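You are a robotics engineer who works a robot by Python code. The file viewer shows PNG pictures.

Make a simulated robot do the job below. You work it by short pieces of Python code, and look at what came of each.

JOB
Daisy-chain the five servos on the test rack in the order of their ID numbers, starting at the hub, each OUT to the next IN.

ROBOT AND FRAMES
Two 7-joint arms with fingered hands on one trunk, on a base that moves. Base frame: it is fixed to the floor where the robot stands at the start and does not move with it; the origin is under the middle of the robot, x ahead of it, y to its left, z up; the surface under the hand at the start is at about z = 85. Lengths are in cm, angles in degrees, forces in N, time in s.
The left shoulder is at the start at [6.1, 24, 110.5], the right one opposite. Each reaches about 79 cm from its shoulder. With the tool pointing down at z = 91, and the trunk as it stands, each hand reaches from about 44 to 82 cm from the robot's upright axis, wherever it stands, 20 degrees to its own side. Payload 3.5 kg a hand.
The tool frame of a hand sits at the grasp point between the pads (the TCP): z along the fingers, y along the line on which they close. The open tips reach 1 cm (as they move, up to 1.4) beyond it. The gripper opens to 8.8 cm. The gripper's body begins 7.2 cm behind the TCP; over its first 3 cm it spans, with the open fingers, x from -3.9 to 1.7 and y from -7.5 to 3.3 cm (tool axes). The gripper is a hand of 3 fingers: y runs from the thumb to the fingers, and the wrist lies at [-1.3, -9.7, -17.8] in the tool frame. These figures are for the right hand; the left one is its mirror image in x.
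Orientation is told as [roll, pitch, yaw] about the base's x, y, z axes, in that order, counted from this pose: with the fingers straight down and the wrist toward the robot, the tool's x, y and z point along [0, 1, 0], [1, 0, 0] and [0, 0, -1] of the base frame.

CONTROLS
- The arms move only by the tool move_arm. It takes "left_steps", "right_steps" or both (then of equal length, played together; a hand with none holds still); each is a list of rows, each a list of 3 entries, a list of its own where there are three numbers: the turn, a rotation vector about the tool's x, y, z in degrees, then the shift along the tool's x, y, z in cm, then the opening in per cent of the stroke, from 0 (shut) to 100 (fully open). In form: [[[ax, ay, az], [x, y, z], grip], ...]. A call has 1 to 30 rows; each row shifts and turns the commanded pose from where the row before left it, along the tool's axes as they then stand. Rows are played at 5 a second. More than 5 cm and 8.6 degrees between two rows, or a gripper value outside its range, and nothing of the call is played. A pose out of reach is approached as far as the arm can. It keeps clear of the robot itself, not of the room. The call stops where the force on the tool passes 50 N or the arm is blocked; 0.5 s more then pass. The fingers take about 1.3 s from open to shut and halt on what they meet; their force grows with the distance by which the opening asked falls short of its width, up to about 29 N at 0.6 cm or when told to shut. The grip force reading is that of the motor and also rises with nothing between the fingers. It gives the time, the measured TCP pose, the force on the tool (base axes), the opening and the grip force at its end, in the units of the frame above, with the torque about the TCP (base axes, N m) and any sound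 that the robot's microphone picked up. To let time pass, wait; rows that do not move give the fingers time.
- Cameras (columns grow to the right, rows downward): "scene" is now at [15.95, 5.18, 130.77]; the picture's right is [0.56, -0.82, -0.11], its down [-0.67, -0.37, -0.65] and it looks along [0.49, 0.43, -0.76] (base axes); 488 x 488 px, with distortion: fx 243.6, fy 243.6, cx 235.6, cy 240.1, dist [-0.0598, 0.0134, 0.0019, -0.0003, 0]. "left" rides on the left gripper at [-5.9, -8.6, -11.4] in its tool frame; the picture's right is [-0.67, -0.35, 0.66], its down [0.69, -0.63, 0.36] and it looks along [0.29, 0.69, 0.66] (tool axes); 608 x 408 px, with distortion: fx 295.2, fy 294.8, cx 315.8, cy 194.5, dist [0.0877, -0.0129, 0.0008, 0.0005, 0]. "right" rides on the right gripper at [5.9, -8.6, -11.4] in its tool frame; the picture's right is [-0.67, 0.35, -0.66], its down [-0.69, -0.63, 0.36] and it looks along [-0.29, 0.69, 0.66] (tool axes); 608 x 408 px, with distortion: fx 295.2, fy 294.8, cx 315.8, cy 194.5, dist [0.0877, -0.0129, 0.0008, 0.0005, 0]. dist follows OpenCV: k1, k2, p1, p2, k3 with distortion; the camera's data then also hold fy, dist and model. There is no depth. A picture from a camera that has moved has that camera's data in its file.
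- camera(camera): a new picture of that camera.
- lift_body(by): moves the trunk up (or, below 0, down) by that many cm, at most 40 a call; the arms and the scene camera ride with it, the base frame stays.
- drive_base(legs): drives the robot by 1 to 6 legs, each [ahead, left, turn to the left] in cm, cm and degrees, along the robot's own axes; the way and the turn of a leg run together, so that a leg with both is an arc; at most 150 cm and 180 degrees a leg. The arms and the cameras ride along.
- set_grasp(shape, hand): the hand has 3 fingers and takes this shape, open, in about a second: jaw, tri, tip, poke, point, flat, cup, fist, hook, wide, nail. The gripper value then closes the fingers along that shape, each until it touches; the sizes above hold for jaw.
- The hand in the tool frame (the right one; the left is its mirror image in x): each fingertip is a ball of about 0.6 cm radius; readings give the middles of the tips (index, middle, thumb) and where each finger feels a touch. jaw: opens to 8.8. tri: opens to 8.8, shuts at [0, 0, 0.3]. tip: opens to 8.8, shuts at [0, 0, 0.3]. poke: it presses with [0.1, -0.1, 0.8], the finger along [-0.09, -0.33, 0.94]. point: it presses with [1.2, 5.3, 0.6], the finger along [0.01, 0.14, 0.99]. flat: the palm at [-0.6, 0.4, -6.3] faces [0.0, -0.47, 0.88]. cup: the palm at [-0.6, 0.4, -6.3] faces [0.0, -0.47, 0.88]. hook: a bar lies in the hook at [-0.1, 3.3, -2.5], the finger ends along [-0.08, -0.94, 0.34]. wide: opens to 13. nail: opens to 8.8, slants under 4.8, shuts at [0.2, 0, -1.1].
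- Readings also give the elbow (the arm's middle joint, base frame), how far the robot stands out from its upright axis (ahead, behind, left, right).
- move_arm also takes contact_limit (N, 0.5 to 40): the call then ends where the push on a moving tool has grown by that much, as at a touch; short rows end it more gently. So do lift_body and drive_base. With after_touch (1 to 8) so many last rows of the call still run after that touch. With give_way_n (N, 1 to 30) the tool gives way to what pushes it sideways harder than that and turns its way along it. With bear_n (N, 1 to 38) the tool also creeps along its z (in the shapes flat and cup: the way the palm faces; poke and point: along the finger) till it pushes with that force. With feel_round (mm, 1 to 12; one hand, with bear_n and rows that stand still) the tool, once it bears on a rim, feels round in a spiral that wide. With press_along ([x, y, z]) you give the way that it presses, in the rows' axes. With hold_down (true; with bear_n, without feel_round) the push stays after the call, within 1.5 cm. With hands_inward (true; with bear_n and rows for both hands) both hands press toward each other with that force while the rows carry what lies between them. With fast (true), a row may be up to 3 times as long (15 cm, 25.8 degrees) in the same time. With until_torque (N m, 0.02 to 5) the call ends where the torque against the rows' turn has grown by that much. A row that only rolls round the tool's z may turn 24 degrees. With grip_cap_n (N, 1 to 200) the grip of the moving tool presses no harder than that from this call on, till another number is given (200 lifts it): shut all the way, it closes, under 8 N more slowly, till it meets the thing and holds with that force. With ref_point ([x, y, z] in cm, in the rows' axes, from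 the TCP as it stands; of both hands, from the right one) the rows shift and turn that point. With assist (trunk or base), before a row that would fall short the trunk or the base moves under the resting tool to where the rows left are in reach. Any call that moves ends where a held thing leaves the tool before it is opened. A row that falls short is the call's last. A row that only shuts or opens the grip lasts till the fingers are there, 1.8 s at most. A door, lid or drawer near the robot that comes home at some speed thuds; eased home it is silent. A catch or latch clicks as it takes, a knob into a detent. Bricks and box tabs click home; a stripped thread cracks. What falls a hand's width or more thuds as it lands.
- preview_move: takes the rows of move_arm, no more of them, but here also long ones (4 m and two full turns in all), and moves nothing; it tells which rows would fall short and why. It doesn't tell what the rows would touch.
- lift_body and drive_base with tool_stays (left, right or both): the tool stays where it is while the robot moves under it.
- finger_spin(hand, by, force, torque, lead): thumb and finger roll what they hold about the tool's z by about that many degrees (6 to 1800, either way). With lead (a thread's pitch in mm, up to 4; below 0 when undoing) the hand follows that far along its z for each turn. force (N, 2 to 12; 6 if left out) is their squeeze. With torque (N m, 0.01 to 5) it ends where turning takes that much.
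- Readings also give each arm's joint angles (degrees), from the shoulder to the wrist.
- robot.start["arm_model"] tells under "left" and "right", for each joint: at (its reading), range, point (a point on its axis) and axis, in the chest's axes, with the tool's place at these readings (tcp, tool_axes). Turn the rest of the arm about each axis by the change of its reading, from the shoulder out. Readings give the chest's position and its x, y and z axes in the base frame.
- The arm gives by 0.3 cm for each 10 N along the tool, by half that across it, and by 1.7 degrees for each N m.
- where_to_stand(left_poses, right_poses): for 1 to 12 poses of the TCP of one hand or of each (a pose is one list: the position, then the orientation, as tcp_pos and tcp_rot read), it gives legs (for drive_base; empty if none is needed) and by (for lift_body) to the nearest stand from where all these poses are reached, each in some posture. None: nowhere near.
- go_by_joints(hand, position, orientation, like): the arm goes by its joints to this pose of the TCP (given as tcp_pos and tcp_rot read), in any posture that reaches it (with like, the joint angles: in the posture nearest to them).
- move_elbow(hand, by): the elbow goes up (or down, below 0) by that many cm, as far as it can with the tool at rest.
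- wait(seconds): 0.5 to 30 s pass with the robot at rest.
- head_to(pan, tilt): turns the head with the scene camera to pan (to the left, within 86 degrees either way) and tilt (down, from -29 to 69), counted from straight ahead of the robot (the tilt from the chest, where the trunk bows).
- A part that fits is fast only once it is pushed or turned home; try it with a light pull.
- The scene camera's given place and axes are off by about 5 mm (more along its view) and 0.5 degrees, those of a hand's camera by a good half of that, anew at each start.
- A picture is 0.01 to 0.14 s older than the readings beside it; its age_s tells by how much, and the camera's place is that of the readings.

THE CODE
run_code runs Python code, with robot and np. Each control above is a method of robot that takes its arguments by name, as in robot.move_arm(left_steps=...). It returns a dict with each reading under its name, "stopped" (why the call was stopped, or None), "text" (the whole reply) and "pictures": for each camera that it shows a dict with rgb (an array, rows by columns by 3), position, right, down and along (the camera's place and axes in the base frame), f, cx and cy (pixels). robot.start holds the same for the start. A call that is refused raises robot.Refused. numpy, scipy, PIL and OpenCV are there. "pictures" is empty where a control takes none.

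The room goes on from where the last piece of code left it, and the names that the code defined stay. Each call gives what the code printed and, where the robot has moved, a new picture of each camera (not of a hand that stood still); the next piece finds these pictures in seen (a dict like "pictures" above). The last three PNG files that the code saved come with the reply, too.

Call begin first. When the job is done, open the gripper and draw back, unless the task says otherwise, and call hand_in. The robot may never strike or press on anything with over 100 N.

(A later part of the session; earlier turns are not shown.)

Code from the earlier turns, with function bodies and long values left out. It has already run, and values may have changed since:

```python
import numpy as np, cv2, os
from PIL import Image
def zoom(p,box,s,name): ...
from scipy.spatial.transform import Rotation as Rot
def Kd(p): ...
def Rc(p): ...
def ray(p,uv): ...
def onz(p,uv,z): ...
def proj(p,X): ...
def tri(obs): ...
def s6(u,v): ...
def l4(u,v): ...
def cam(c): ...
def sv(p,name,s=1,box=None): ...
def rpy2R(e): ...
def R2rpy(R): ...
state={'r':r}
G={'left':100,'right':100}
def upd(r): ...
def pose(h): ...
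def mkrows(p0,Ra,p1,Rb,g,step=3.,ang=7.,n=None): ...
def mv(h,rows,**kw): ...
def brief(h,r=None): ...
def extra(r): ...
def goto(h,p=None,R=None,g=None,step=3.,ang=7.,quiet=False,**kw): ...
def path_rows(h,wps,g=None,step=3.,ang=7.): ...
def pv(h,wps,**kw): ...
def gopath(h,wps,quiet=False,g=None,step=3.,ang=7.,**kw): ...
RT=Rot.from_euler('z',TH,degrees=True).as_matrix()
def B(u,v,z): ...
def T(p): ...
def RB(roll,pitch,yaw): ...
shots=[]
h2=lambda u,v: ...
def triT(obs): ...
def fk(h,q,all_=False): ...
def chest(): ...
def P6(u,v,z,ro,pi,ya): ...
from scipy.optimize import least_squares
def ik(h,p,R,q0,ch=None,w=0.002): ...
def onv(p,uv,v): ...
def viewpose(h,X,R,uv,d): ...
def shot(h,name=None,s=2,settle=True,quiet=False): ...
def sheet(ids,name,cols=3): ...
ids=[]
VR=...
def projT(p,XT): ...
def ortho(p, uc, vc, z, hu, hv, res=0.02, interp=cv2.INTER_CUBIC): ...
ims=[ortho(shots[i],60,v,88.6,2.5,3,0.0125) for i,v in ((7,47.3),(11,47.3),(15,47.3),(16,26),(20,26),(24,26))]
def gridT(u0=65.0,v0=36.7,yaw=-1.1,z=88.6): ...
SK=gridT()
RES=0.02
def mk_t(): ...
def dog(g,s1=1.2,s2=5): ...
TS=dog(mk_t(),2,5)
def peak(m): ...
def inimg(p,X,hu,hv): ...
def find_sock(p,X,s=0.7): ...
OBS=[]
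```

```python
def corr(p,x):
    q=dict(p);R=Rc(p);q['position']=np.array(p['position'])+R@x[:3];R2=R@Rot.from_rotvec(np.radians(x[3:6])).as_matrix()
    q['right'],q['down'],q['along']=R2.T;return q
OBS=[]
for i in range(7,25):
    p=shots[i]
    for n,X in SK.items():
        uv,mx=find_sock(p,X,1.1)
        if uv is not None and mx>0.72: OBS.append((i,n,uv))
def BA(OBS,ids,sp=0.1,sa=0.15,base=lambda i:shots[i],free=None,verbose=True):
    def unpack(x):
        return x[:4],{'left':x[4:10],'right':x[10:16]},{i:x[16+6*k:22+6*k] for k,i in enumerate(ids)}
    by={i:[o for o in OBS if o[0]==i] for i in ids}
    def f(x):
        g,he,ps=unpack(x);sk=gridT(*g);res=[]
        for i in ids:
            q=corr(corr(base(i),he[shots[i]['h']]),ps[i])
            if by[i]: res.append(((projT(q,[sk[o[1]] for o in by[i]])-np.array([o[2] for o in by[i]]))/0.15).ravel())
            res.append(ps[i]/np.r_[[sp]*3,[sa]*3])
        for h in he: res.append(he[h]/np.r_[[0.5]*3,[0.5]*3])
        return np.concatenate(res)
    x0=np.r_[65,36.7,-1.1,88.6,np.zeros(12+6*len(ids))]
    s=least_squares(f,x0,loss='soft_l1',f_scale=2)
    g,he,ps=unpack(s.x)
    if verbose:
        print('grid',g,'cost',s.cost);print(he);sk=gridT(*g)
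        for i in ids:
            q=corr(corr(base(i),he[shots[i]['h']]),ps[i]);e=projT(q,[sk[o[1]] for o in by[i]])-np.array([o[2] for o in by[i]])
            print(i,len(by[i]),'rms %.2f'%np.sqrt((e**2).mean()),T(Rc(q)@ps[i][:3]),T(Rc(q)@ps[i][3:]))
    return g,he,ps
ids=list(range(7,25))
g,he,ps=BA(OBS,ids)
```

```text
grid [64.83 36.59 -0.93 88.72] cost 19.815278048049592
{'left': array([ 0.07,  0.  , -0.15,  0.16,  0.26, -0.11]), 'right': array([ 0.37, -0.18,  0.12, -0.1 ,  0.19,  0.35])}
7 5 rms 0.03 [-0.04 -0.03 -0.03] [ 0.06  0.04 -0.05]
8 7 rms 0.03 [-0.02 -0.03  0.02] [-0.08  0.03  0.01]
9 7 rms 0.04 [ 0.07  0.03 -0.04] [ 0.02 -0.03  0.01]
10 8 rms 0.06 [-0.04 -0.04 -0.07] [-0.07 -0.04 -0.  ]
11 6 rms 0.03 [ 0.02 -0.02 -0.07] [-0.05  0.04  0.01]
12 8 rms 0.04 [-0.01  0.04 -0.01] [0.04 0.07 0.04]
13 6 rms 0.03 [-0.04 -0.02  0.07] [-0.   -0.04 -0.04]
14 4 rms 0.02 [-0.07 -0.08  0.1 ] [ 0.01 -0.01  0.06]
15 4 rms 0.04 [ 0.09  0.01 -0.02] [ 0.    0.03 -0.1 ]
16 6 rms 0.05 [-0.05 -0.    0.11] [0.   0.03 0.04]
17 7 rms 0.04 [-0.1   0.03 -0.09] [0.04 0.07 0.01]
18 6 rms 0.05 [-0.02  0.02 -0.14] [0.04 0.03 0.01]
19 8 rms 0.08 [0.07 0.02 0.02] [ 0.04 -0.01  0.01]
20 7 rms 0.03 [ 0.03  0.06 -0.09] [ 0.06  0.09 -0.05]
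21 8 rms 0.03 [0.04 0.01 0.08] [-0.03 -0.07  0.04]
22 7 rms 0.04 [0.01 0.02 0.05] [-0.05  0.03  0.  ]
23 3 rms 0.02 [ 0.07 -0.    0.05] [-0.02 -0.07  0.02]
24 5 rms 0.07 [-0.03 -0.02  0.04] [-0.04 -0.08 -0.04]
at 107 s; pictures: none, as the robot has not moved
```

```python
MOUNT={}
for h in ('left','right'):
    ts=[];rs=[]
    for i in ids:
        s=shots[i]
        if s['h']!=h: continue
        P,Q=s['tcp'];ts.append(Q.T@(s['position']-P));rs.append(Q.T@Rc(s))
    MOUNT[h]=(np.mean(ts,0),Rot.from_matrix(rs).mean().as_matrix());print(h,np.mean(ts,0),np.std(ts,0))
    ts=[];rs=[]
    for i in ids:
        s=shots[i]
        if s['h']!=h: continue
        q=corr(corr(s,he[h]),ps[i]);P,Q=s['tcp'];ts.append(Q.T@(q['position']-P));rs.append(Q.T@Rc(q))
    m=Rot.from_matrix(rs).mean();print(' adj',np.mean(ts,0),np.std(ts,0),np.degrees((m.inv()*Rot.from_matrix(rs)).as_rotvec()).std(0))
def tcpcam(i):
    s=shots[i];P,Q=s['tcp'];t,R=MOUNT[s['h']];q=dict(s);q['position']=P+Q@t;q['right'],q['down'],q['along']=(Q@R).T;return q
g2,he2,ps2=BA(OBS,ids,base=tcpcam)
HE=he;SK=gridT(*g);GRID=g
def adj(i): return corr(corr(shots[i],HE[shots[i]['h']]),ps[i])
ims=[ortho(adj(i),61.3,56,85.8,2.5,2,0.0125) for i in (7,15,13,18,21)]
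Image.fromarray(np.hstack(ims)).save('a.png')
sv(shots[15],'b.png',8,(440,310,530,400))
sv(shots[7],'c.png',8,(350,290,440,380))
```

```text
left [ -5.77  -8.66 -11.45] [0.09 0.12 0.09]
 adj [ -5.85  -8.79 -11.51] [0.07 0.08 0.07] [0.04 0.06 0.07]
right [  5.89  -8.6  -11.31] [0.07 0.09 0.09]
 adj [  5.73  -8.27 -11.54] [0.06 0.07 0.04] [0.07 0.04 0.06]
grid [64.95 36.56 -0.91 88.65] cost 19.869826231634384
{'left': array([ 0.07, -0.05, -0.03,  0.16,  0.24, -0.13]), 'right': array([ 0.41, -0.21,  0.25, -0.09,  0.18,  0.34])}
7 5 rms 0.02 [ 0.02 -0.02 -0.01] [ 0.   -0.    0.02]
8 7 rms 0.02 [ 0.01  0.08 -0.02] [ 0.05  0.03 -0.08]
9 7 rms 0.04 [-0.1   0.01  0.12] [-0.07  0.08  0.08]
10 8 rms 0.06 [ 0.01 -0.01 -0.08] [-0.02 -0.08 -0.  ]
11 6 rms 0.03 [ 0.04  0.01 -0.  ] [-0.06 -0.    0.02]
12 8 rms 0.04 [ 0.06 -0.03  0.09] [-0.03 -0.03  0.04]
13 6 rms 0.03 [-0.1   0.03  0.01] [0.01 0.05 0.01]
14 4 rms 0.04 [ 0.07 -0.02 -0.01] [-0.01  0.02 -0.05]
15 4 rms 0.04 [-0.1   0.02 -0.08] [0.03 0.05 0.02]
16 6 rms 0.04 [0.02 0.05 0.04] [0.03 0.01 0.11]
17 7 rms 0.04 [ 0.05 -0.03 -0.04] [-0.06 -0.03  0.04]
18 6 rms 0.05 [ 0.04  0.01 -0.07] [ 0.   -0.03 -0.08]
19 8 rms 0.08 [-0.04 -0.01  0.05] [ 0.11  0.01 -0.05]
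20 7 rms 0.04 [ 0.09 -0.05  0.06] [-0.04  0.04  0.02]
21 8 rms 0.03 [-0.08 -0.06 -0.06] [0.02 0.04 0.  ]
22 7 rms 0.05 [ 0.07  0.06 -0.  ] [ 0.01  0.02 -0.08]
23 3 rms 0.02 [-0.01 -0.03 -0.01] [-0.01  0.01  0.  ]
24 5 rms 0.07 [-0.09 -0.03  0.04] [-0.02  0.01  0.01]
at 107 s; pictures: a.png, b.png, c.png
```

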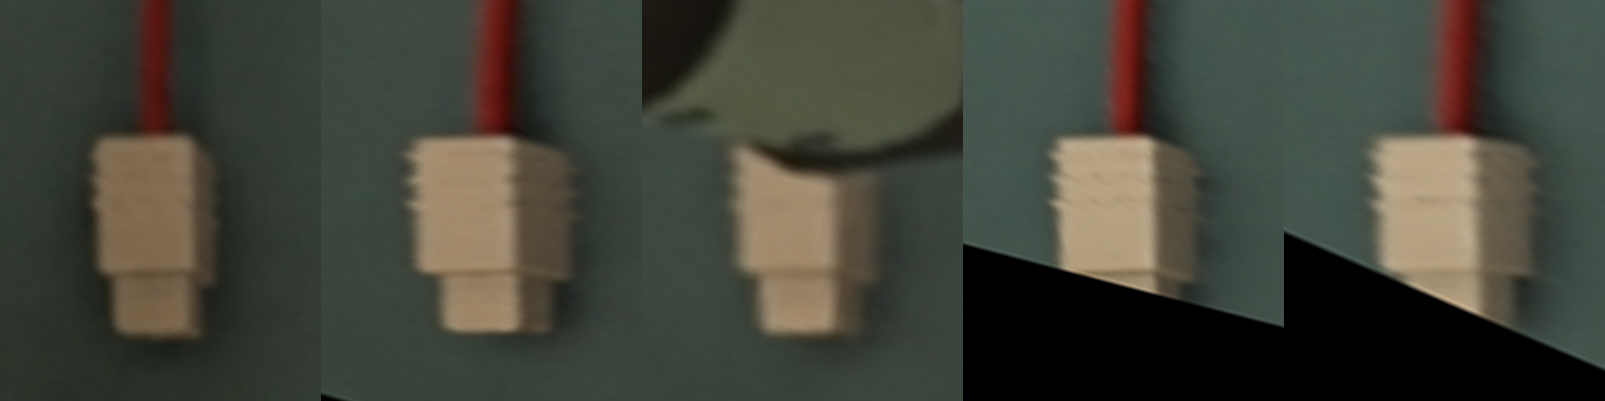

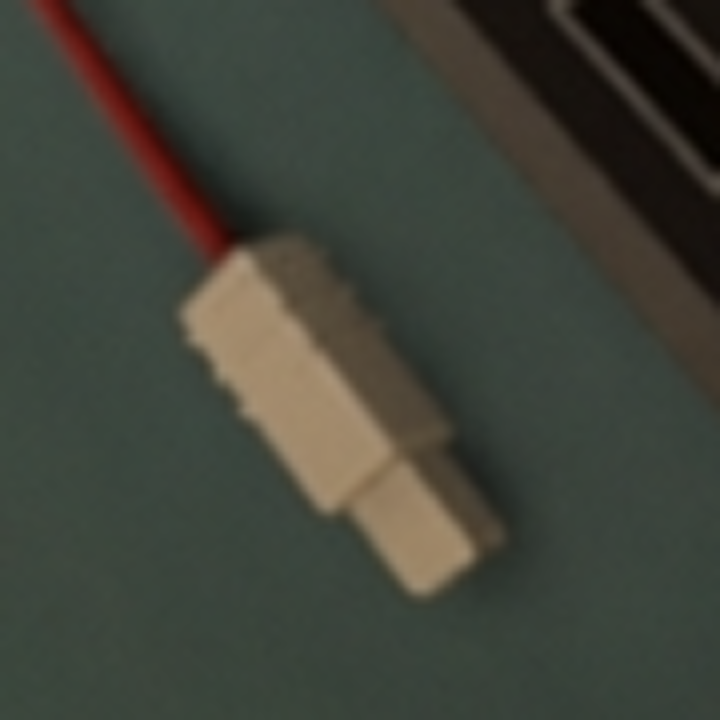

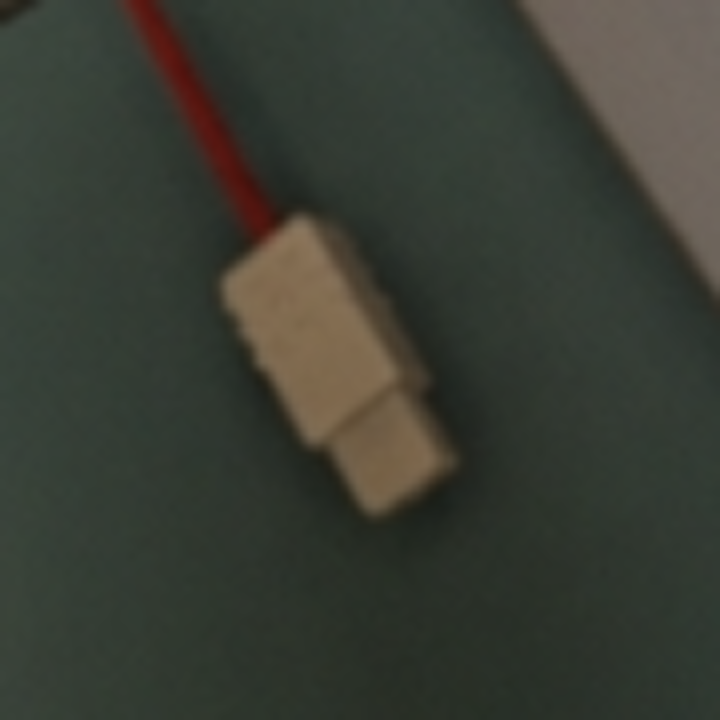

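```python
from scipy.ndimage import map_coordinates
DIM=np.array([1.7,1.25,0.6,0.78,0.95,0.4])
def boxes(D=None):
    D=DIM if D is None else D
    return [(np.array([-D[0]/2,-D[1]/2,-D[2]/2]),np.array([D[0]/2,D[1]/2,D[2]/2])),(np.array([D[0]/2,-D[4]/2,-D[5]/2]),np.array([D[0]/2+D[3],D[4]/2,D[5]/2]))]
def edge_samples(n=7):
    out=[]
    for b in (0,1):
        for ax in range(3):
            o=[a for a in range(3) if a!=ax]
            for s0 in(0,1):
                for s1 in(0,1):
                    if b==1 and ax!=0 and s0==0: continue
                    m={0:n,1:n-1,2:3}[ax]-(2 if b and ax<2 else 0)
                    for t in np.linspace(0.2,0.8,m):
                        f=np.zeros(3);f[ax]=t;f[o[0]]=s0;f[o[1]]=s1;out.append((b,ax,f))
    return out
ES=edge_samples();ESb=np.array([e[0] for e in ES]);ESa=np.array([e[1] for e in ES]);ESf=np.array([e[2] for e in ES])
def es_pts(D=None):
    bx=boxes(D);lo=np.array([bx[b][0] for b in ESb]);hi=np.array([bx[b][1] for b in ESb]);return lo+ESf*(hi-lo)
def visible(pts,c,D=None):
    vis=np.ones(len(pts),bool);d=c-pts;d/=np.linalg.norm(d,axis=1)[:,None]
    for lo,hi in boxes(D):
        t0=(lo+1e-3-pts)/d;t1=(hi-1e-3-pts)/d
        tn=np.minimum(t0,t1).max(1);tf=np.maximum(t0,t1).min(1);vis&=~((tf>tn)&(tf>0))
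    return vis
def camT(p): return T(p['position'])
def plug_meas(p,X,R,D=None,rad=2.0,occ=None):
    pts=es_pts(D);c=R.T@(camT(p)-X);vis=visible(pts,c,D)
    W=pts@R.T+X
    if occ is not None: vis&=~occ(p,W)
    uv=projT(p,W);t=projT(p,W+0.02*R.T[ESa])-uv;t/=np.linalg.norm(t,axis=1)[:,None];nrm=np.c_[-t[:,1],t[:,0]]
    im=p['rgb'].astype(np.float32);H,Wd=im.shape[:2];ss=np.arange(-rad-.5,rad+.51,0.125);out=[]
    # expected neighbours: other visible parallel edges, to avoid jumping
    for k in np.where(vis)[0]:
        if not(4<uv[k,0]<Wd-5 and 4<uv[k,1]<H-5): continue
        oth=np.where(vis&(ESa==ESa[k]))[0];dn=(uv[oth]-uv[k])@nrm[k];dt=(uv[oth]-uv[k])@t[k]
        near=dn[(abs(dn)>0.3)&(abs(dt)<2.5)]
        if len(near) and abs(near).min()<1.6: continue
        prof=0
        for a in(-0.6,0,0.6):
            q=uv[k]+a*t[k]+ss[:,None]*nrm[k]
            prof=prof+cv2.remap(im,q[:,0:1].astype(np.float32),q[:,1:2].astype(np.float32),cv2.INTER_CUBIC)[:,0]/3
        gr=np.linalg.norm(prof[8:]-prof[:-8],axis=1);s=ss[4:-4]
        ok=np.ones(len(s),bool)
        for dnn in near: ok&=abs(s)<abs(s-dnn)
        cand=[j for j in range(1,len(s)-1) if ok[j] and gr[j]>=gr[j-1] and gr[j]>=gr[j+1] and gr[j]>10]
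        if not cand: continue
        j=max(cand,key=lambda j:gr[j]*np.exp(-0.5*(s[j]/rad)**2))
        w=np.clip(gr[max(j-6,0):j+7]-0.6*gr[j],0,None);sj=(w*s[max(j-6,0):j+7]).sum()/w.sum()
        out.append((k,uv[k]+sj*nrm[k],nrm[k],min(1,gr[j]/35)))
    return out
def fit_plug(cams,X,R,D=None,freeD=False,prior=(0.5,0.5,0.5,15,15,15),rads=(3,2,1.5,1.2),occ=None,verbose=True):
    D=(DIM if D is None else D).copy();X0=np.array(X,float);R0_=R.copy();x=np.zeros(12);D0=D.copy()
    def un(x): return X0+x[:3],Rot.from_rotvec(np.radians(x[3:6])).as_matrix()@R0_,D0+(x[6:] if freeD else 0)
    for rad in rads:
        X,R,D=un(x);M=[plug_meas(p,X,R,D,rad,occ) for p in cams]
        def f(x):
            X,R,D=un(x);W=es_pts(D)@R.T+X;res=[]
            for p,m in zip(cams,M):
                if not m: continue
                uv=projT(p,W[[a[0] for a in m]]);res.append(((uv-np.array([a[1] for a in m]))*np.array([a[2] for a in m])).sum(1)*np.array([a[3] for a in m])/0.3)
            res.append(x[:6]/np.array(prior));res.append(x[6:]/0.2);return np.concatenate(res)
        s=least_squares(f,x,loss='cauchy',f_scale=1.5);x=s.x
    X,R,D=un(x)
    if verbose:
        r_=s.fun[:-12]*0.3;sd=np.sqrt(np.diag(np.linalg.inv(s.jac.T@s.jac)))[:6]
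        print('plug',X,'nose',R[:,0],'wide',R[:,1],'n',[len(m) for m in M],'medres %.2f'%np.median(abs(r_)),'sd',sd,D if freeD else '')
    return X,R,D
def draw_plug(p,X,R,half=35,s=8,D=None,extra_pts=None,socks=True,lines=True):
    c=projT(p,X+R[:,0]*0.4)[0];x0,y0=int(c[0]-half),int(c[1]-half)
    im=cv2.copyMakeBorder(p['rgb'],400,400,400,400,cv2.BORDER_CONSTANT)[y0+400:y0+400+2*half,x0+400:x0+400+2*half]
    if im.shape[:2]!=(2*half,2*half): return np.zeros((2*half*s,2*half*s,3),np.uint8)
    im=cv2.resize(im,None,fx=s,fy=s,interpolation=cv2.INTER_CUBIC)
    im=np.clip(im.astype(float)*min(2.0,230/max(np.percentile(im,99.5),1)),0,255).astype(np.uint8)
    tp=lambda uv:tuple(int(round(a)) for a in ((uv-np.array([x0,y0])+.5)*s-.5))
    cc=R.T@(camT(p)-X)
    if lines:
      for lo,hi in boxes(D):
        for ax in range(3):
            o=[a for a in range(3) if a!=ax]
            for s0 in(0,1):
                for s1 in(0,1):
                    f=np.zeros((12,3));f[:,ax]=np.linspace(0,1,12);f[:,o[0]]=s0;f[:,o[1]]=s1;pts=lo+f*(hi-lo)
                    for uv,v in zip(projT(p,pts@R.T+X),visible(pts,cc,D)):
                        if v: cv2.circle(im,tp(uv),1,(0,255,255),-1)
    if extra_pts is not None:
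        for uv in projT(p,extra_pts): cv2.circle(im,tp(uv),2,(255,0,255),-1)
    return im
def Rflat(az): return Rot.from_euler('z',az,degrees=True).as_matrix()
cams=[adj(i) for i in (7,15,18,21)]
X,R,D=fit_plug(cams,[61.1,56.05,85.5],Rflat(-178),freeD=True,rads=(3,3,2,1.5,1.2))
Image.fromarray(np.hstack([draw_plug(c,X,R,D=D,half=28) for c in cams])).save('a.png')
```

```text
plug [61.25 56.2  85.48] nose [-1.   -0.02 -0.01] wide [ 0.02 -1.   -0.05] n [59, 63, 32, 44] medres 0.13 sd [0.   0.01 0.01 0.83 0.62 0.46] [1.65 1.16 0.71 0.72 0.92 0.4 ]
at 107 s; pictures: a.png
```

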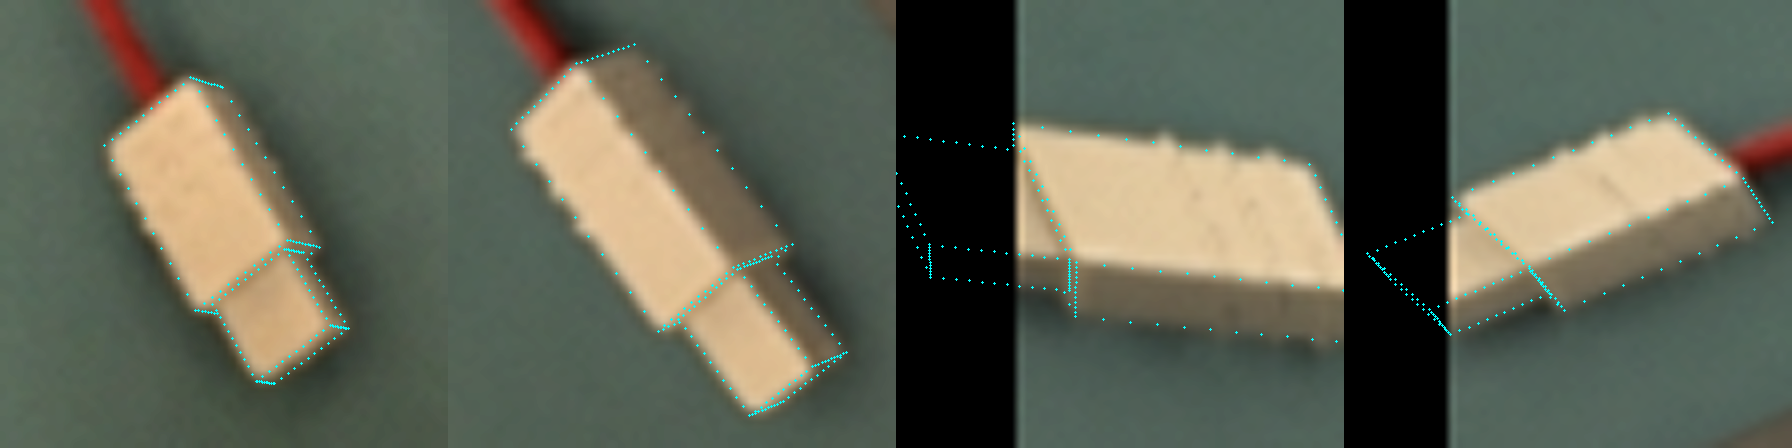

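```python
DIM=np.array([1.68,1.2,0.7,0.74,0.94,0.42])
PL={}
guess={'c3f':([61.25,56.2],-178,(7,15,13,21)),'c3b':([77.5,56.3],0,(7,13,14,15,18,19,20,21)),'c2l':([79.6,46.6],90,(7,11,13,14,15,17,18,19,20,21)),'c2r':([79.7,28.4],-90,(8,9,10,11,12,16,22,23,24)),
'c1l':([86.7,43.2],90,(7,8,11,13,14,15,17,20,21)),'c1r':([86.8,25],-90,(8,9,10,11,12,16,22,23,24))}
def whiteblob(p,X,hw=3.5):
    o=ortho(p,X[0],X[1],85.6,hw,hw,0.04).astype(float)
    m=((o[...,0]>o[...,2]*1.1)&(o[...,1]>0.7*o[...,0])&(o[...,0]>o[...,1])&(o[...,0]>np.median(o[...,0])*1.35)).astype(np.uint8)
    n,lab,stt,cen=cv2.connectedComponentsWithStats(m)
    c=m.shape[0]//2;ks=[k for k in range(1,n) if 500<stt[k,4]<6000]
    if not ks: return None
    k=min(ks,key=lambda k:np.hypot(*(cen[k]-c)))
    return np.array([X[0]-(cen[k][1]-c)*0.04,X[1]-(cen[k][0]-c)*0.04])
ims=[]
for n,(xy,az,vs) in guess.items():
    cams=[adj(i) for i in vs]
    b=[whiteblob(c,xy) for c in cams];b=np.median([a for a in b if a is not None],0)
    X0=np.r_[b,85.48]-Rflat(az)[:,0]*0.27
    X,R,D=fit_plug(cams,X0,Rflat(az),freeD=True,rads=(3,3,2,1.5,1.2),prior=(0.5,0.5,0.2,0.5,0.5,10))
    PL[n]=(X,R);ims.append(np.hstack([draw_plug(c,X,R,D=D,half=22,s=7) for c in cams[:4]]))
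Image.fromarray(np.vstack(ims)).save('a.png')
```

```text
plug [61.25 56.19 85.48] nose [-1.   -0.02 -0.01] wide [ 0.02 -1.   -0.03] n [60, 62, 58, 44] medres 0.11 sd [0.   0.01 0.01 0.82 0.43 0.39] [1.65 1.18 0.69 0.71 0.92 0.4 ]
plug [79.69 56.6  85.19] nose [1.   0.02 0.  ] wide [-0.02  1.   -0.  ] n [25, 35, 26, 44, 58, 48, 48, 44] medres 0.19 sd [0.02 0.02 0.02 0.51 0.54 0.69] [2.12 0.39 0.28 0.48 0.33 0.51]
plug [79.52 46.68 85.44] nose [-0.11  0.99  0.05] wide [-0.99 -0.11 -0.04] n [70, 61, 63, 61, 62, 64, 61, 65, 65, 66] medres 0.11 sd [0.01 0.01 0.01 0.42 0.82 0.43] [1.63 1.18 0.71 0.71 0.93 0.39]
plug [80.72 26.23 85.43] nose [ 0.04 -1.    0.01] wide [1.   0.04 0.06] n [64, 61, 57, 62, 63, 56, 60, 61, 57] medres 0.11 sd [0.01 0.01 0.01 0.41 0.74 0.42] [1.69 1.16 0.72 0.68 0.92 0.39]
plug [86.95 43.27 85.46] nose [-0.05  1.    0.04] wide [-1.   -0.05 -0.04] n [62, 62, 61, 63, 62, 64, 62, 66, 65] medres 0.10 sd [0.01 0.   0.01 0.42 1.18 0.53] [1.65 1.21 0.68 0.71 0.94 0.39]
plug [86.63 22.78 85.44] nose [-0.03 -1.    0.  ] wide [ 1.   -0.03  0.07] n [26, 62, 60, 62, 61, 60, 62, 63, 61] medres 0.13 sd [0.02 0.01 0.01 0.39 0.85 0.54] [1.71 1.16 0.7  0.66 0.9  0.4 ]
at 107 s; pictures: a.png
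```

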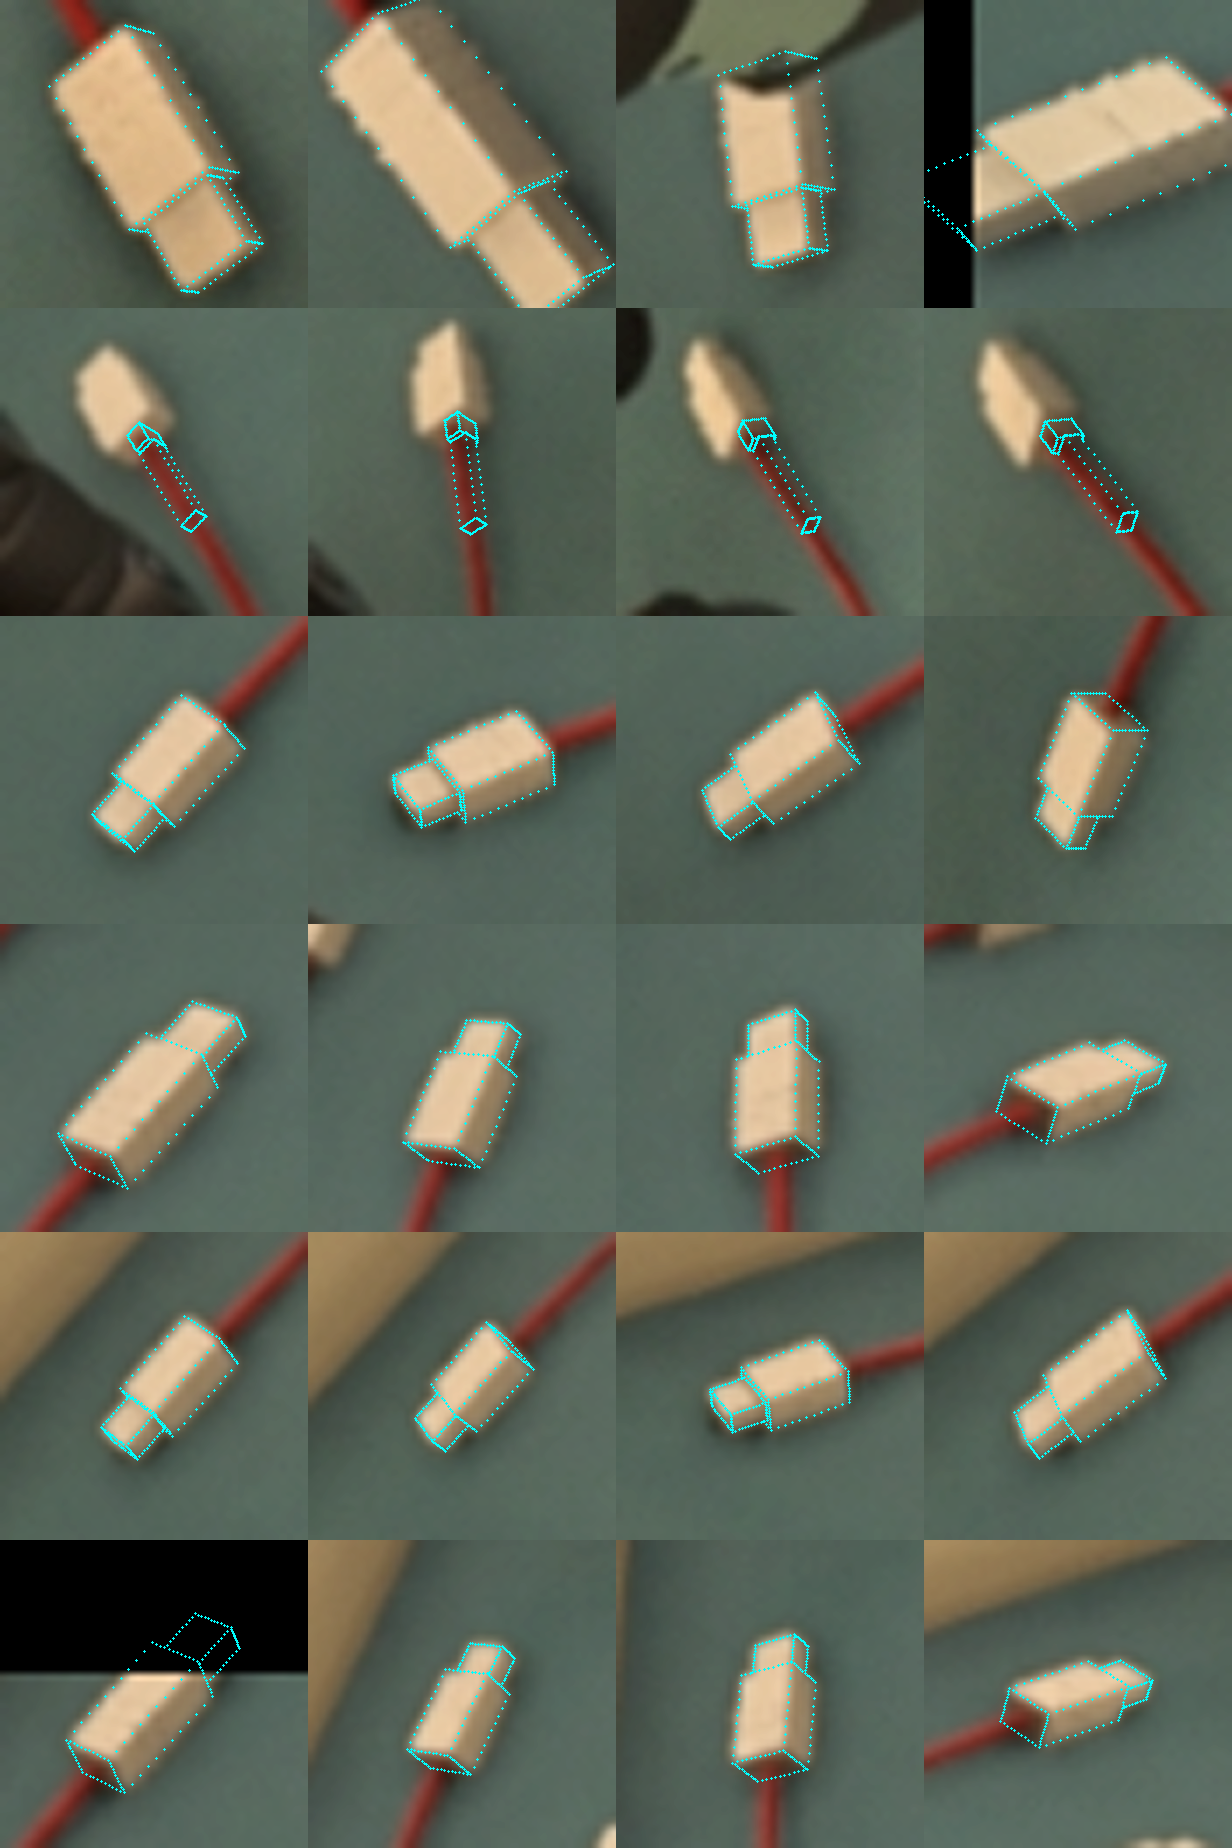

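```python
DIM=np.array([1.67,1.19,0.7,0.71,0.93,0.4])
cams=[adj(i) for i in (7,13,14,15,18,19,20,21)]
X,R,D=fit_plug(cams,[81.6,56.7,85.46],Rflat(0),rads=(3,3,2,1.5,1.2),prior=(0.5,0.5,0.2,0.5,0.5,10));PL['c3b']=(X,R)
row0=np.hstack([draw_plug(c,X,R,half=22,s=7) for c in cams[:4]]);Image.fromarray(row0).save('b.png')
# adjusted mounts: camera pose in the tool frame
MA={}
for h in ('left','right'):
    ts=[];rs=[]
    for i in ids:
        s=shots[i]
        if s['h']!=h: continue
        q=adj(i);P,Q=s['tcp'];ts.append(Q.T@(q['position']-P));rs.append(Q.T@Rc(q))
    MA[h]=(np.mean(ts,0),Rot.from_matrix(rs).mean().as_matrix())
def tool_from_cam(q):
    t,R=MA[q['h']];Q=Rc(q)@R.T;return T(q['position']-Q@t),RT.T@Q   # table frame
def tips_overlay(q,half=60,s=7):
    P,Q=tool_from_cam(q);tips=np.array(q['rd'][q['h']+'_fingertips'])
    c=projT(q,P)[0];x0,y0=int(c[0]-half),int(c[1]-half)
    im=cv2.resize(q['rgb'][y0:y0+2*half,x0:x0+2*half],None,fx=s,fy=s,interpolation=cv2.INTER_CUBIC)
    im=np.clip(im*1.5,0,255).astype(np.uint8)
    for t in tips[[0,2]]:
        W=P+Q@t;uv=projT(q,W)[0];rr=0.6/np.linalg.norm(W-camT(q))*295
        cv2.circle(im,tuple(int(a) for a in (uv-[x0,y0]+.5)*s),int(rr*s),(0,255,255),1)
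    return im
Image.fromarray(np.hstack([tips_overlay(adj(13)),tips_overlay(adj(23))])).save('a.png')
print(shots[13]['rd']['left_fingertips'],shots[23]['rd']['right_fingertips'])
```

```text
plug [81.72 56.64 85.44] nose [ 1.    0.03 -0.  ] wide [-0.03  1.    0.04] n [45, 52, 61, 61, 61, 68, 65, 65] medres 0.18 sd [0.02 0.01 0.01 0.47 0.26 0.4 ] 
[[-0.05, 1.72, 0.36], [0.8, -0.27, -3.99], [-0.05, -1.82, 0.17]] [[0.06, 1.72, 0.4], [-0.69, -0.33, -3.94], [0.03, -1.72, 0.34]]
at 107 s; pictures: b.png, a.png
```

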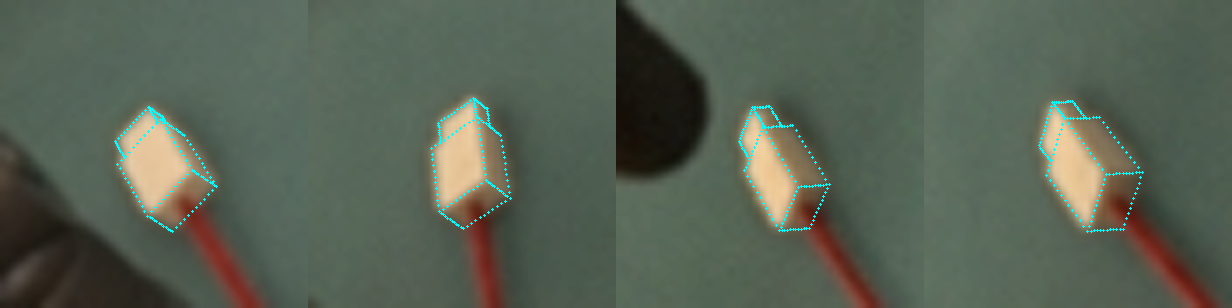

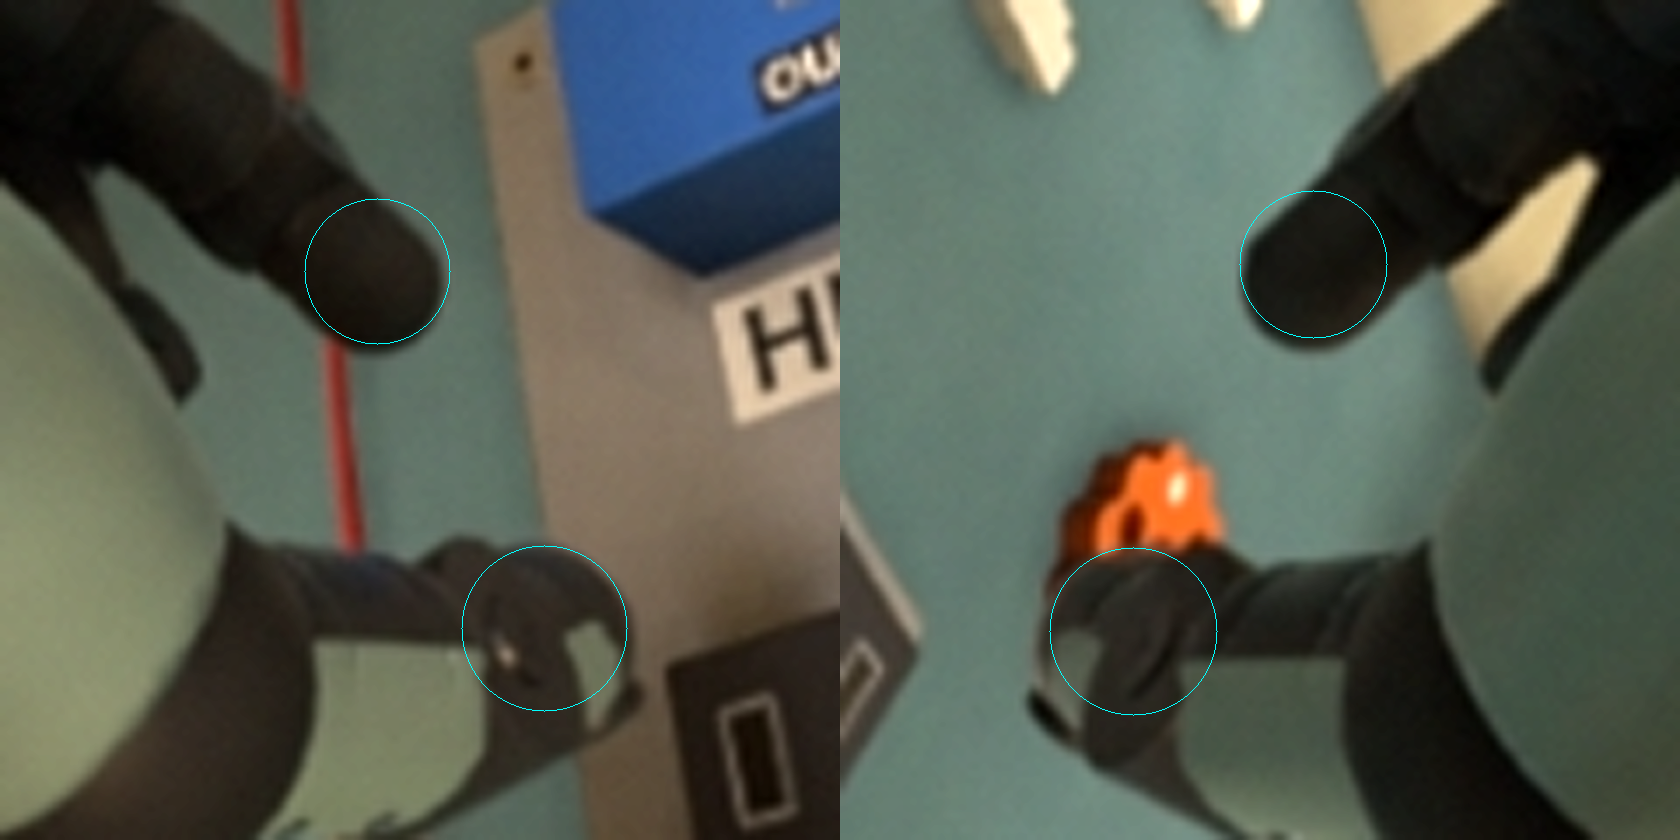

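```python
def setcam(p,posT,RcT):
    q=dict(p);q['position']=RT@posT;q['right'],q['down'],q['along']=(RT@RcT).T;return q
def prior_cam(p):
    h=p['h'];a=corr(p,HE[h]);P,Q=p['tcp'];t,R=MA[h]
    q=dict(p);q['position']=0.5*(a['position']+P+Q@t);Rm=Rot.from_matrix([Rc(a),Q@R]).mean().as_matrix();q['right'],q['down'],q['along']=Rm.T;return q
def locate(p,verbose=True,skip=(),thr=0.72):
    q0=prior_cam(p);obs=[]
    for n,X in SK.items():
        if n in skip: continue
        uv,mx=find_sock(q0,X,0.45)
        if uv is not None and mx>thr: obs.append((n,uv))
    if not obs:
        if verbose: print('no sockets seen')
        q0['nobs']=0;return q0
    Xs=[SK[o[0]] for o in obs];U=np.array([o[1] for o in obs])
    s=least_squares(lambda x:np.r_[((projT(corr(q0,x),Xs)-U)/0.08).ravel(),x/np.r_[[0.08]*3,[0.08]*3]],np.zeros(6),loss='soft_l1',f_scale=2)
    q=corr(q0,s.x);q['nobs']=len(obs)
    if verbose: print('located',p['i'],[o[0] for o in obs],'rms %.2f'%np.sqrt(((projT(q,Xs)-U)**2).mean()),'d',T(Rc(q)@s.x[:3]),s.x[3:])
    return q
def poseT(h):
    P,Q=pose(h);return T(P),RT.T@Q
def gotoT(h,P=None,Q=None,**kw):
    if Q is not None and np.ndim(Q)==1: Q=rpy2R(Q)
    return goto(h,None if P is None else RT@np.array(P,float),None if Q is None else RT@Q,**kw)
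def pathT(h,wps,**kw):
    return gopath(h,[(None if P is None else RT@np.array(P,float),None if Q is None else RT@(rpy2R(Q) if np.ndim(Q)==1 else Q)) for P,Q in wps],**kw)
def pvT(h,wps,**kw):
    return pv(h,[(None if P is None else RT@np.array(P,float),None if Q is None else RT@(rpy2R(Q) if np.ndim(Q)==1 else Q)) for P,Q in wps],**kw).split('\n')[:-1]
def grasp_pose(h,X,R,lean,xoff=-0.05,case=1):
    # tool z = down*cos + nose*sin ; case 1: nose on the side away from the camera
    n=R[:,0].copy();n[2]=0;n/=np.linalg.norm(n);dn=np.array([0,0,-1.]);a=np.radians(lean)
    z=dn*np.cos(a)+n*np.sin(a);xn=n*np.cos(a)-dn*np.sin(a)
    x=xn*(1 if (h=='left')==(case==1) else -1);y=np.cross(z,x);Q=np.c_[x,y,z]
    C=X+n*xoff;C[2]=85.1+0.6
    return C-Q@np.array([0,0,0.3]),Q
Pg,Qg=grasp_pose('left',*PL['c3b'],40);print(Pg,R2rpy(Qg))
print(ik('left',RT@Pg,RT@Qg,state['r']['left_joint angles']))
print(pvT('left',[((70,60,98),(20,0,-45)),(Pg+[0,0,4],Qg),(Pg,Qg)]))
```

```text
[81.47 56.63 85.93] [ 40.     0.   -88.02]
(array([ 68.76,  38.23, -38.61,  46.24, 111.34, -57.76, -87.58]), np.float64(0.009260547970034096), array([ 42.25,  69.84, 101.86]))
['every row is in reach']
at 107 s; pictures: scene
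```

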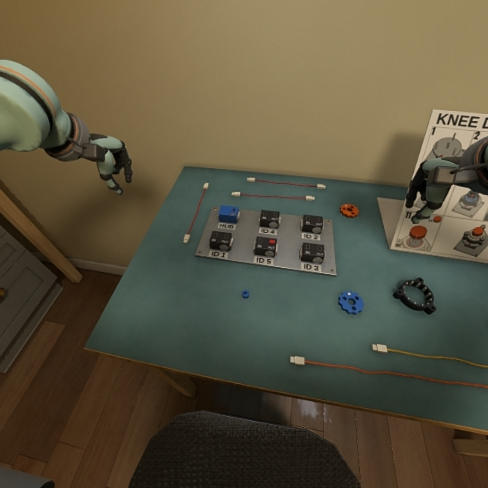

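```python
r=pathT('left',[((70,60,98),(20,0,-45)),(Pg+[0,0,4],Qg)],g=30);print(r['left_joint angles'],T(r['left_elbow']))
w=[((66,30,100),(0,0,25)),((76,42,96),(-20,0,55))]
print(pvT('right',w))
r=pathT('right',w);print(r['right_joint angles'],T(r['right_elbow']))
a=shot('left','a.png');b=shot('right','b.png')
```

```text
left pos [55.11, 82.67, 90.12] rot [39.8, -0.1, -66.2] F [1.1, -0.2, -0.3] M [0.01, -0.01, -0.03] op 2.57 gf 0.0 stop None ["left joints allow a turn about the tool's z of: [30.0, -40.0]"]
[71.2, 41.9, -39.5, 51.8, 110.9, -60.5, -79.7] [ 42.4   70.94 103.65]
['every row is in reach']
right pos [55.48, 67.02, 95.69] rot [-20.1, 0.4, 76.4] F [0.1, -0.3, -0.4] M [0.01, 0.0, -0.01] op 2.0 gf 0.0 stop None ["right joints allow a turn about the tool's z of: [80.0, -20.0]"]
[94.8, 16.1, -58.7, 51.5, 78.3, -70.1, 14.3] [ 46.8   15.78 110.34]
shot 25 left cam T [69.42 64.94 95.31]
shot 26 right cam T [ 63.51  40.64 104.38]
at 115 s; pictures: scene, right, left, a.png, b.png
```

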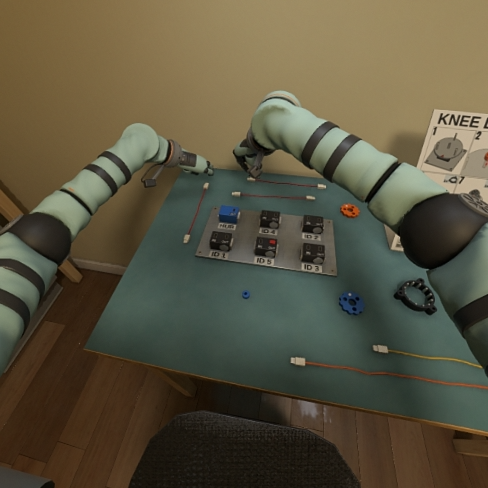

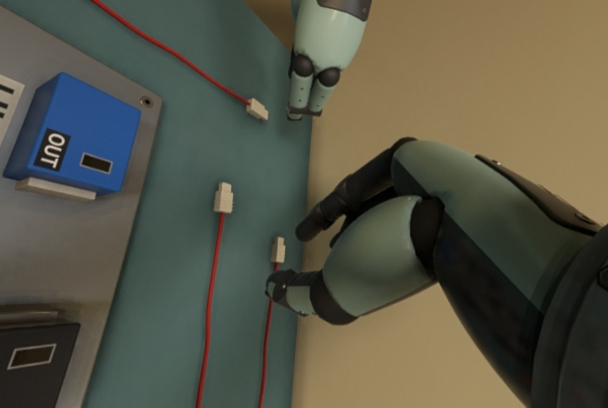

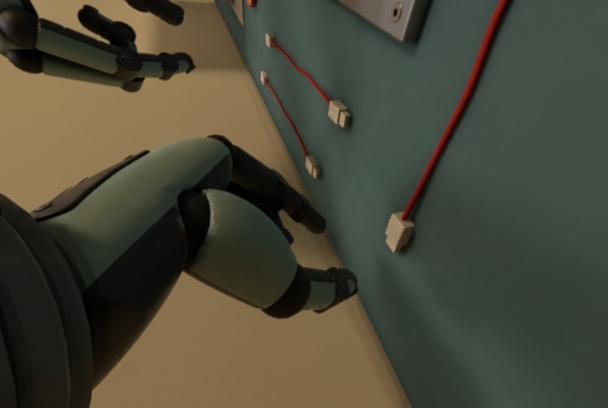

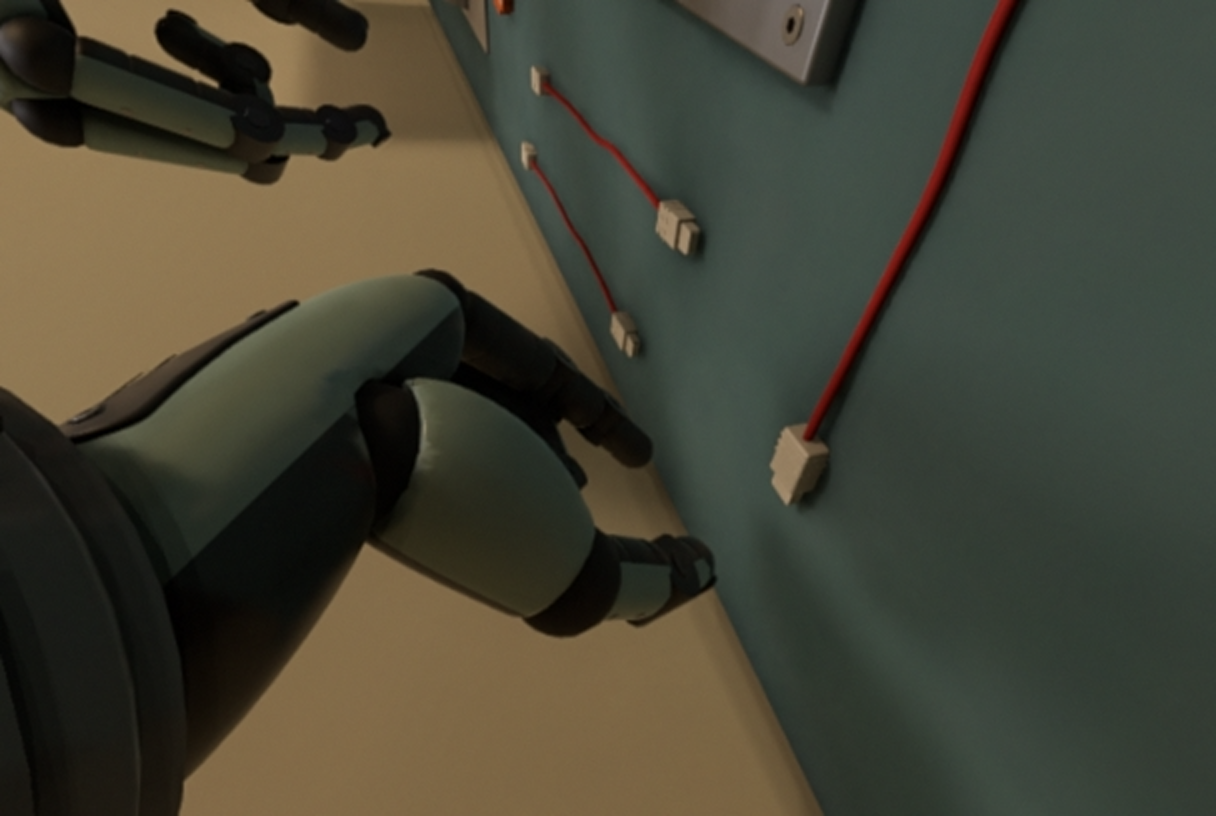

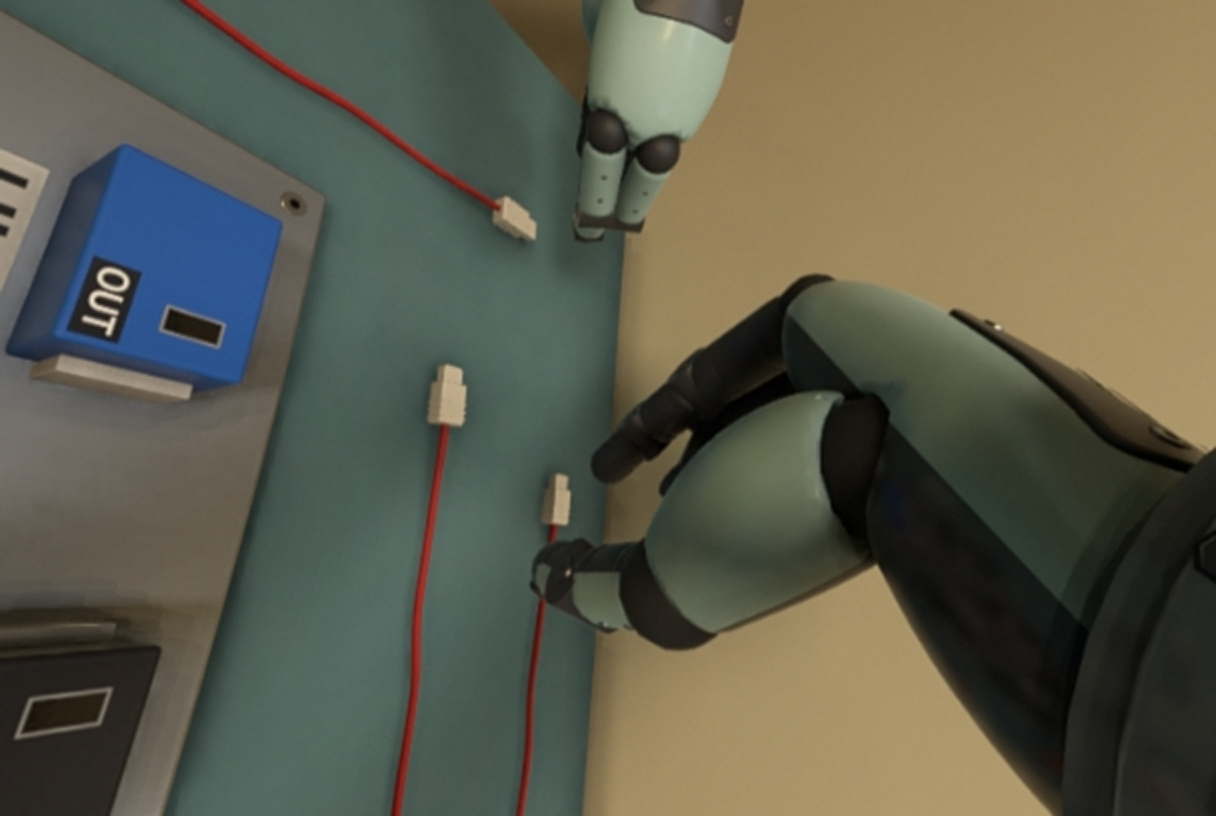

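```python
def flatfit(q,X,R,name=None,rads=(3,2,1.5,1.2),pz=0.01,pxy=0.5):
    X=np.array(X,float);X[2]=85.46;n=R[:,0];R=Rflat(np.degrees(np.arctan2(n[1],n[0])))
    cams=q if isinstance(q,list) else [q]
    X,R,_=fit_plug(cams,X,R,prior=(pxy,pxy,pz,0.2,0.2,8),rads=rads)
    if name: Image.fromarray(np.hstack([draw_plug(c,X,R) for c in cams])).save(name)
    return X,R
def moveT(h,d,g=None,rot=None,n=None,pivot=None,**kw):
    # relative move in the table frame; rot = rotation vector (deg, table frame)
    P,Q=poseT(h);d=np.array(d,float)
    Rd=np.eye(3) if rot is None else Rot.from_rotvec(np.radians(rot)).as_matrix()
    P1=P+d if pivot is None else pivot+Rd@(P-pivot)+d
    rows=mkrows(P,Q,P1,Rd@Q,G[h] if g is None else g,n=n)
    return mv(h,rows,**kw)
qa=prior_cam(a);X,R=flatfit(qa,*PL['c3b'],name='a.png')
Pg,Qg=grasp_pose('left',X,R,40);Pc,Qc=tool_from_cam(qa);print('want',Pg,'is',Pc,'read',poseT('left')[0],R2rpy(Qc),R2rpy(Qg))
d=Pg-Pc;d[2]+=1.2
r=moveT('left',d,n=3);brief('left')
a=shot('left');qa=prior_cam(a);X,R=flatfit(qa,X,R,name='b.png')
Pg,Qg=grasp_pose('left',X,R,40);Pc,Qc=tool_from_cam(qa);print('want',Pg,'is',Pc,'read',poseT('left')[0],state['r']['left_fingertips'])
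```

```text
plug [81.72 56.61 85.46] nose [ 1.    0.02 -0.  ] wide [-0.02  1.    0.  ] n [56] medres 0.14 sd [0.02 0.01 0.01 0.2  0.18 0.36] 
want [81.48 56.61 85.93] is [81.62 56.79 90.14] read [81.72 56.8  90.2 ] [ 39.84  -0.1  -87.68] [ 40.     0.   -88.71]
left pos [55.12, 82.35, 87.31] rot [39.7, -0.1, -66.1] F [0.2, 1.1, -1.1] M [0.02, 0.02, 0.01] op 2.57 gf 0.0 stop None ["left joints allow a turn about the tool's z of: [30.0, -30.0]"]
shot 27 left cam T [69.3  64.71 92.25]
plug [81.78 56.62 85.46] nose [1.   0.02 0.  ] wide [-0.02  1.   -0.  ] n [59] medres 0.26 sd [0.02 0.01 0.01 0.2  0.18 0.47] 
want [81.54 56.61 85.93] is [81.43 56.48 87.22] read [81.46 56.43 87.3 ] [[-0.02, 1.9, 0.39], [0.8, -0.27, -3.99], [0.02, -1.96, 0.15]]
at 117 s; pictures: scene, left, a.png, b.png
```

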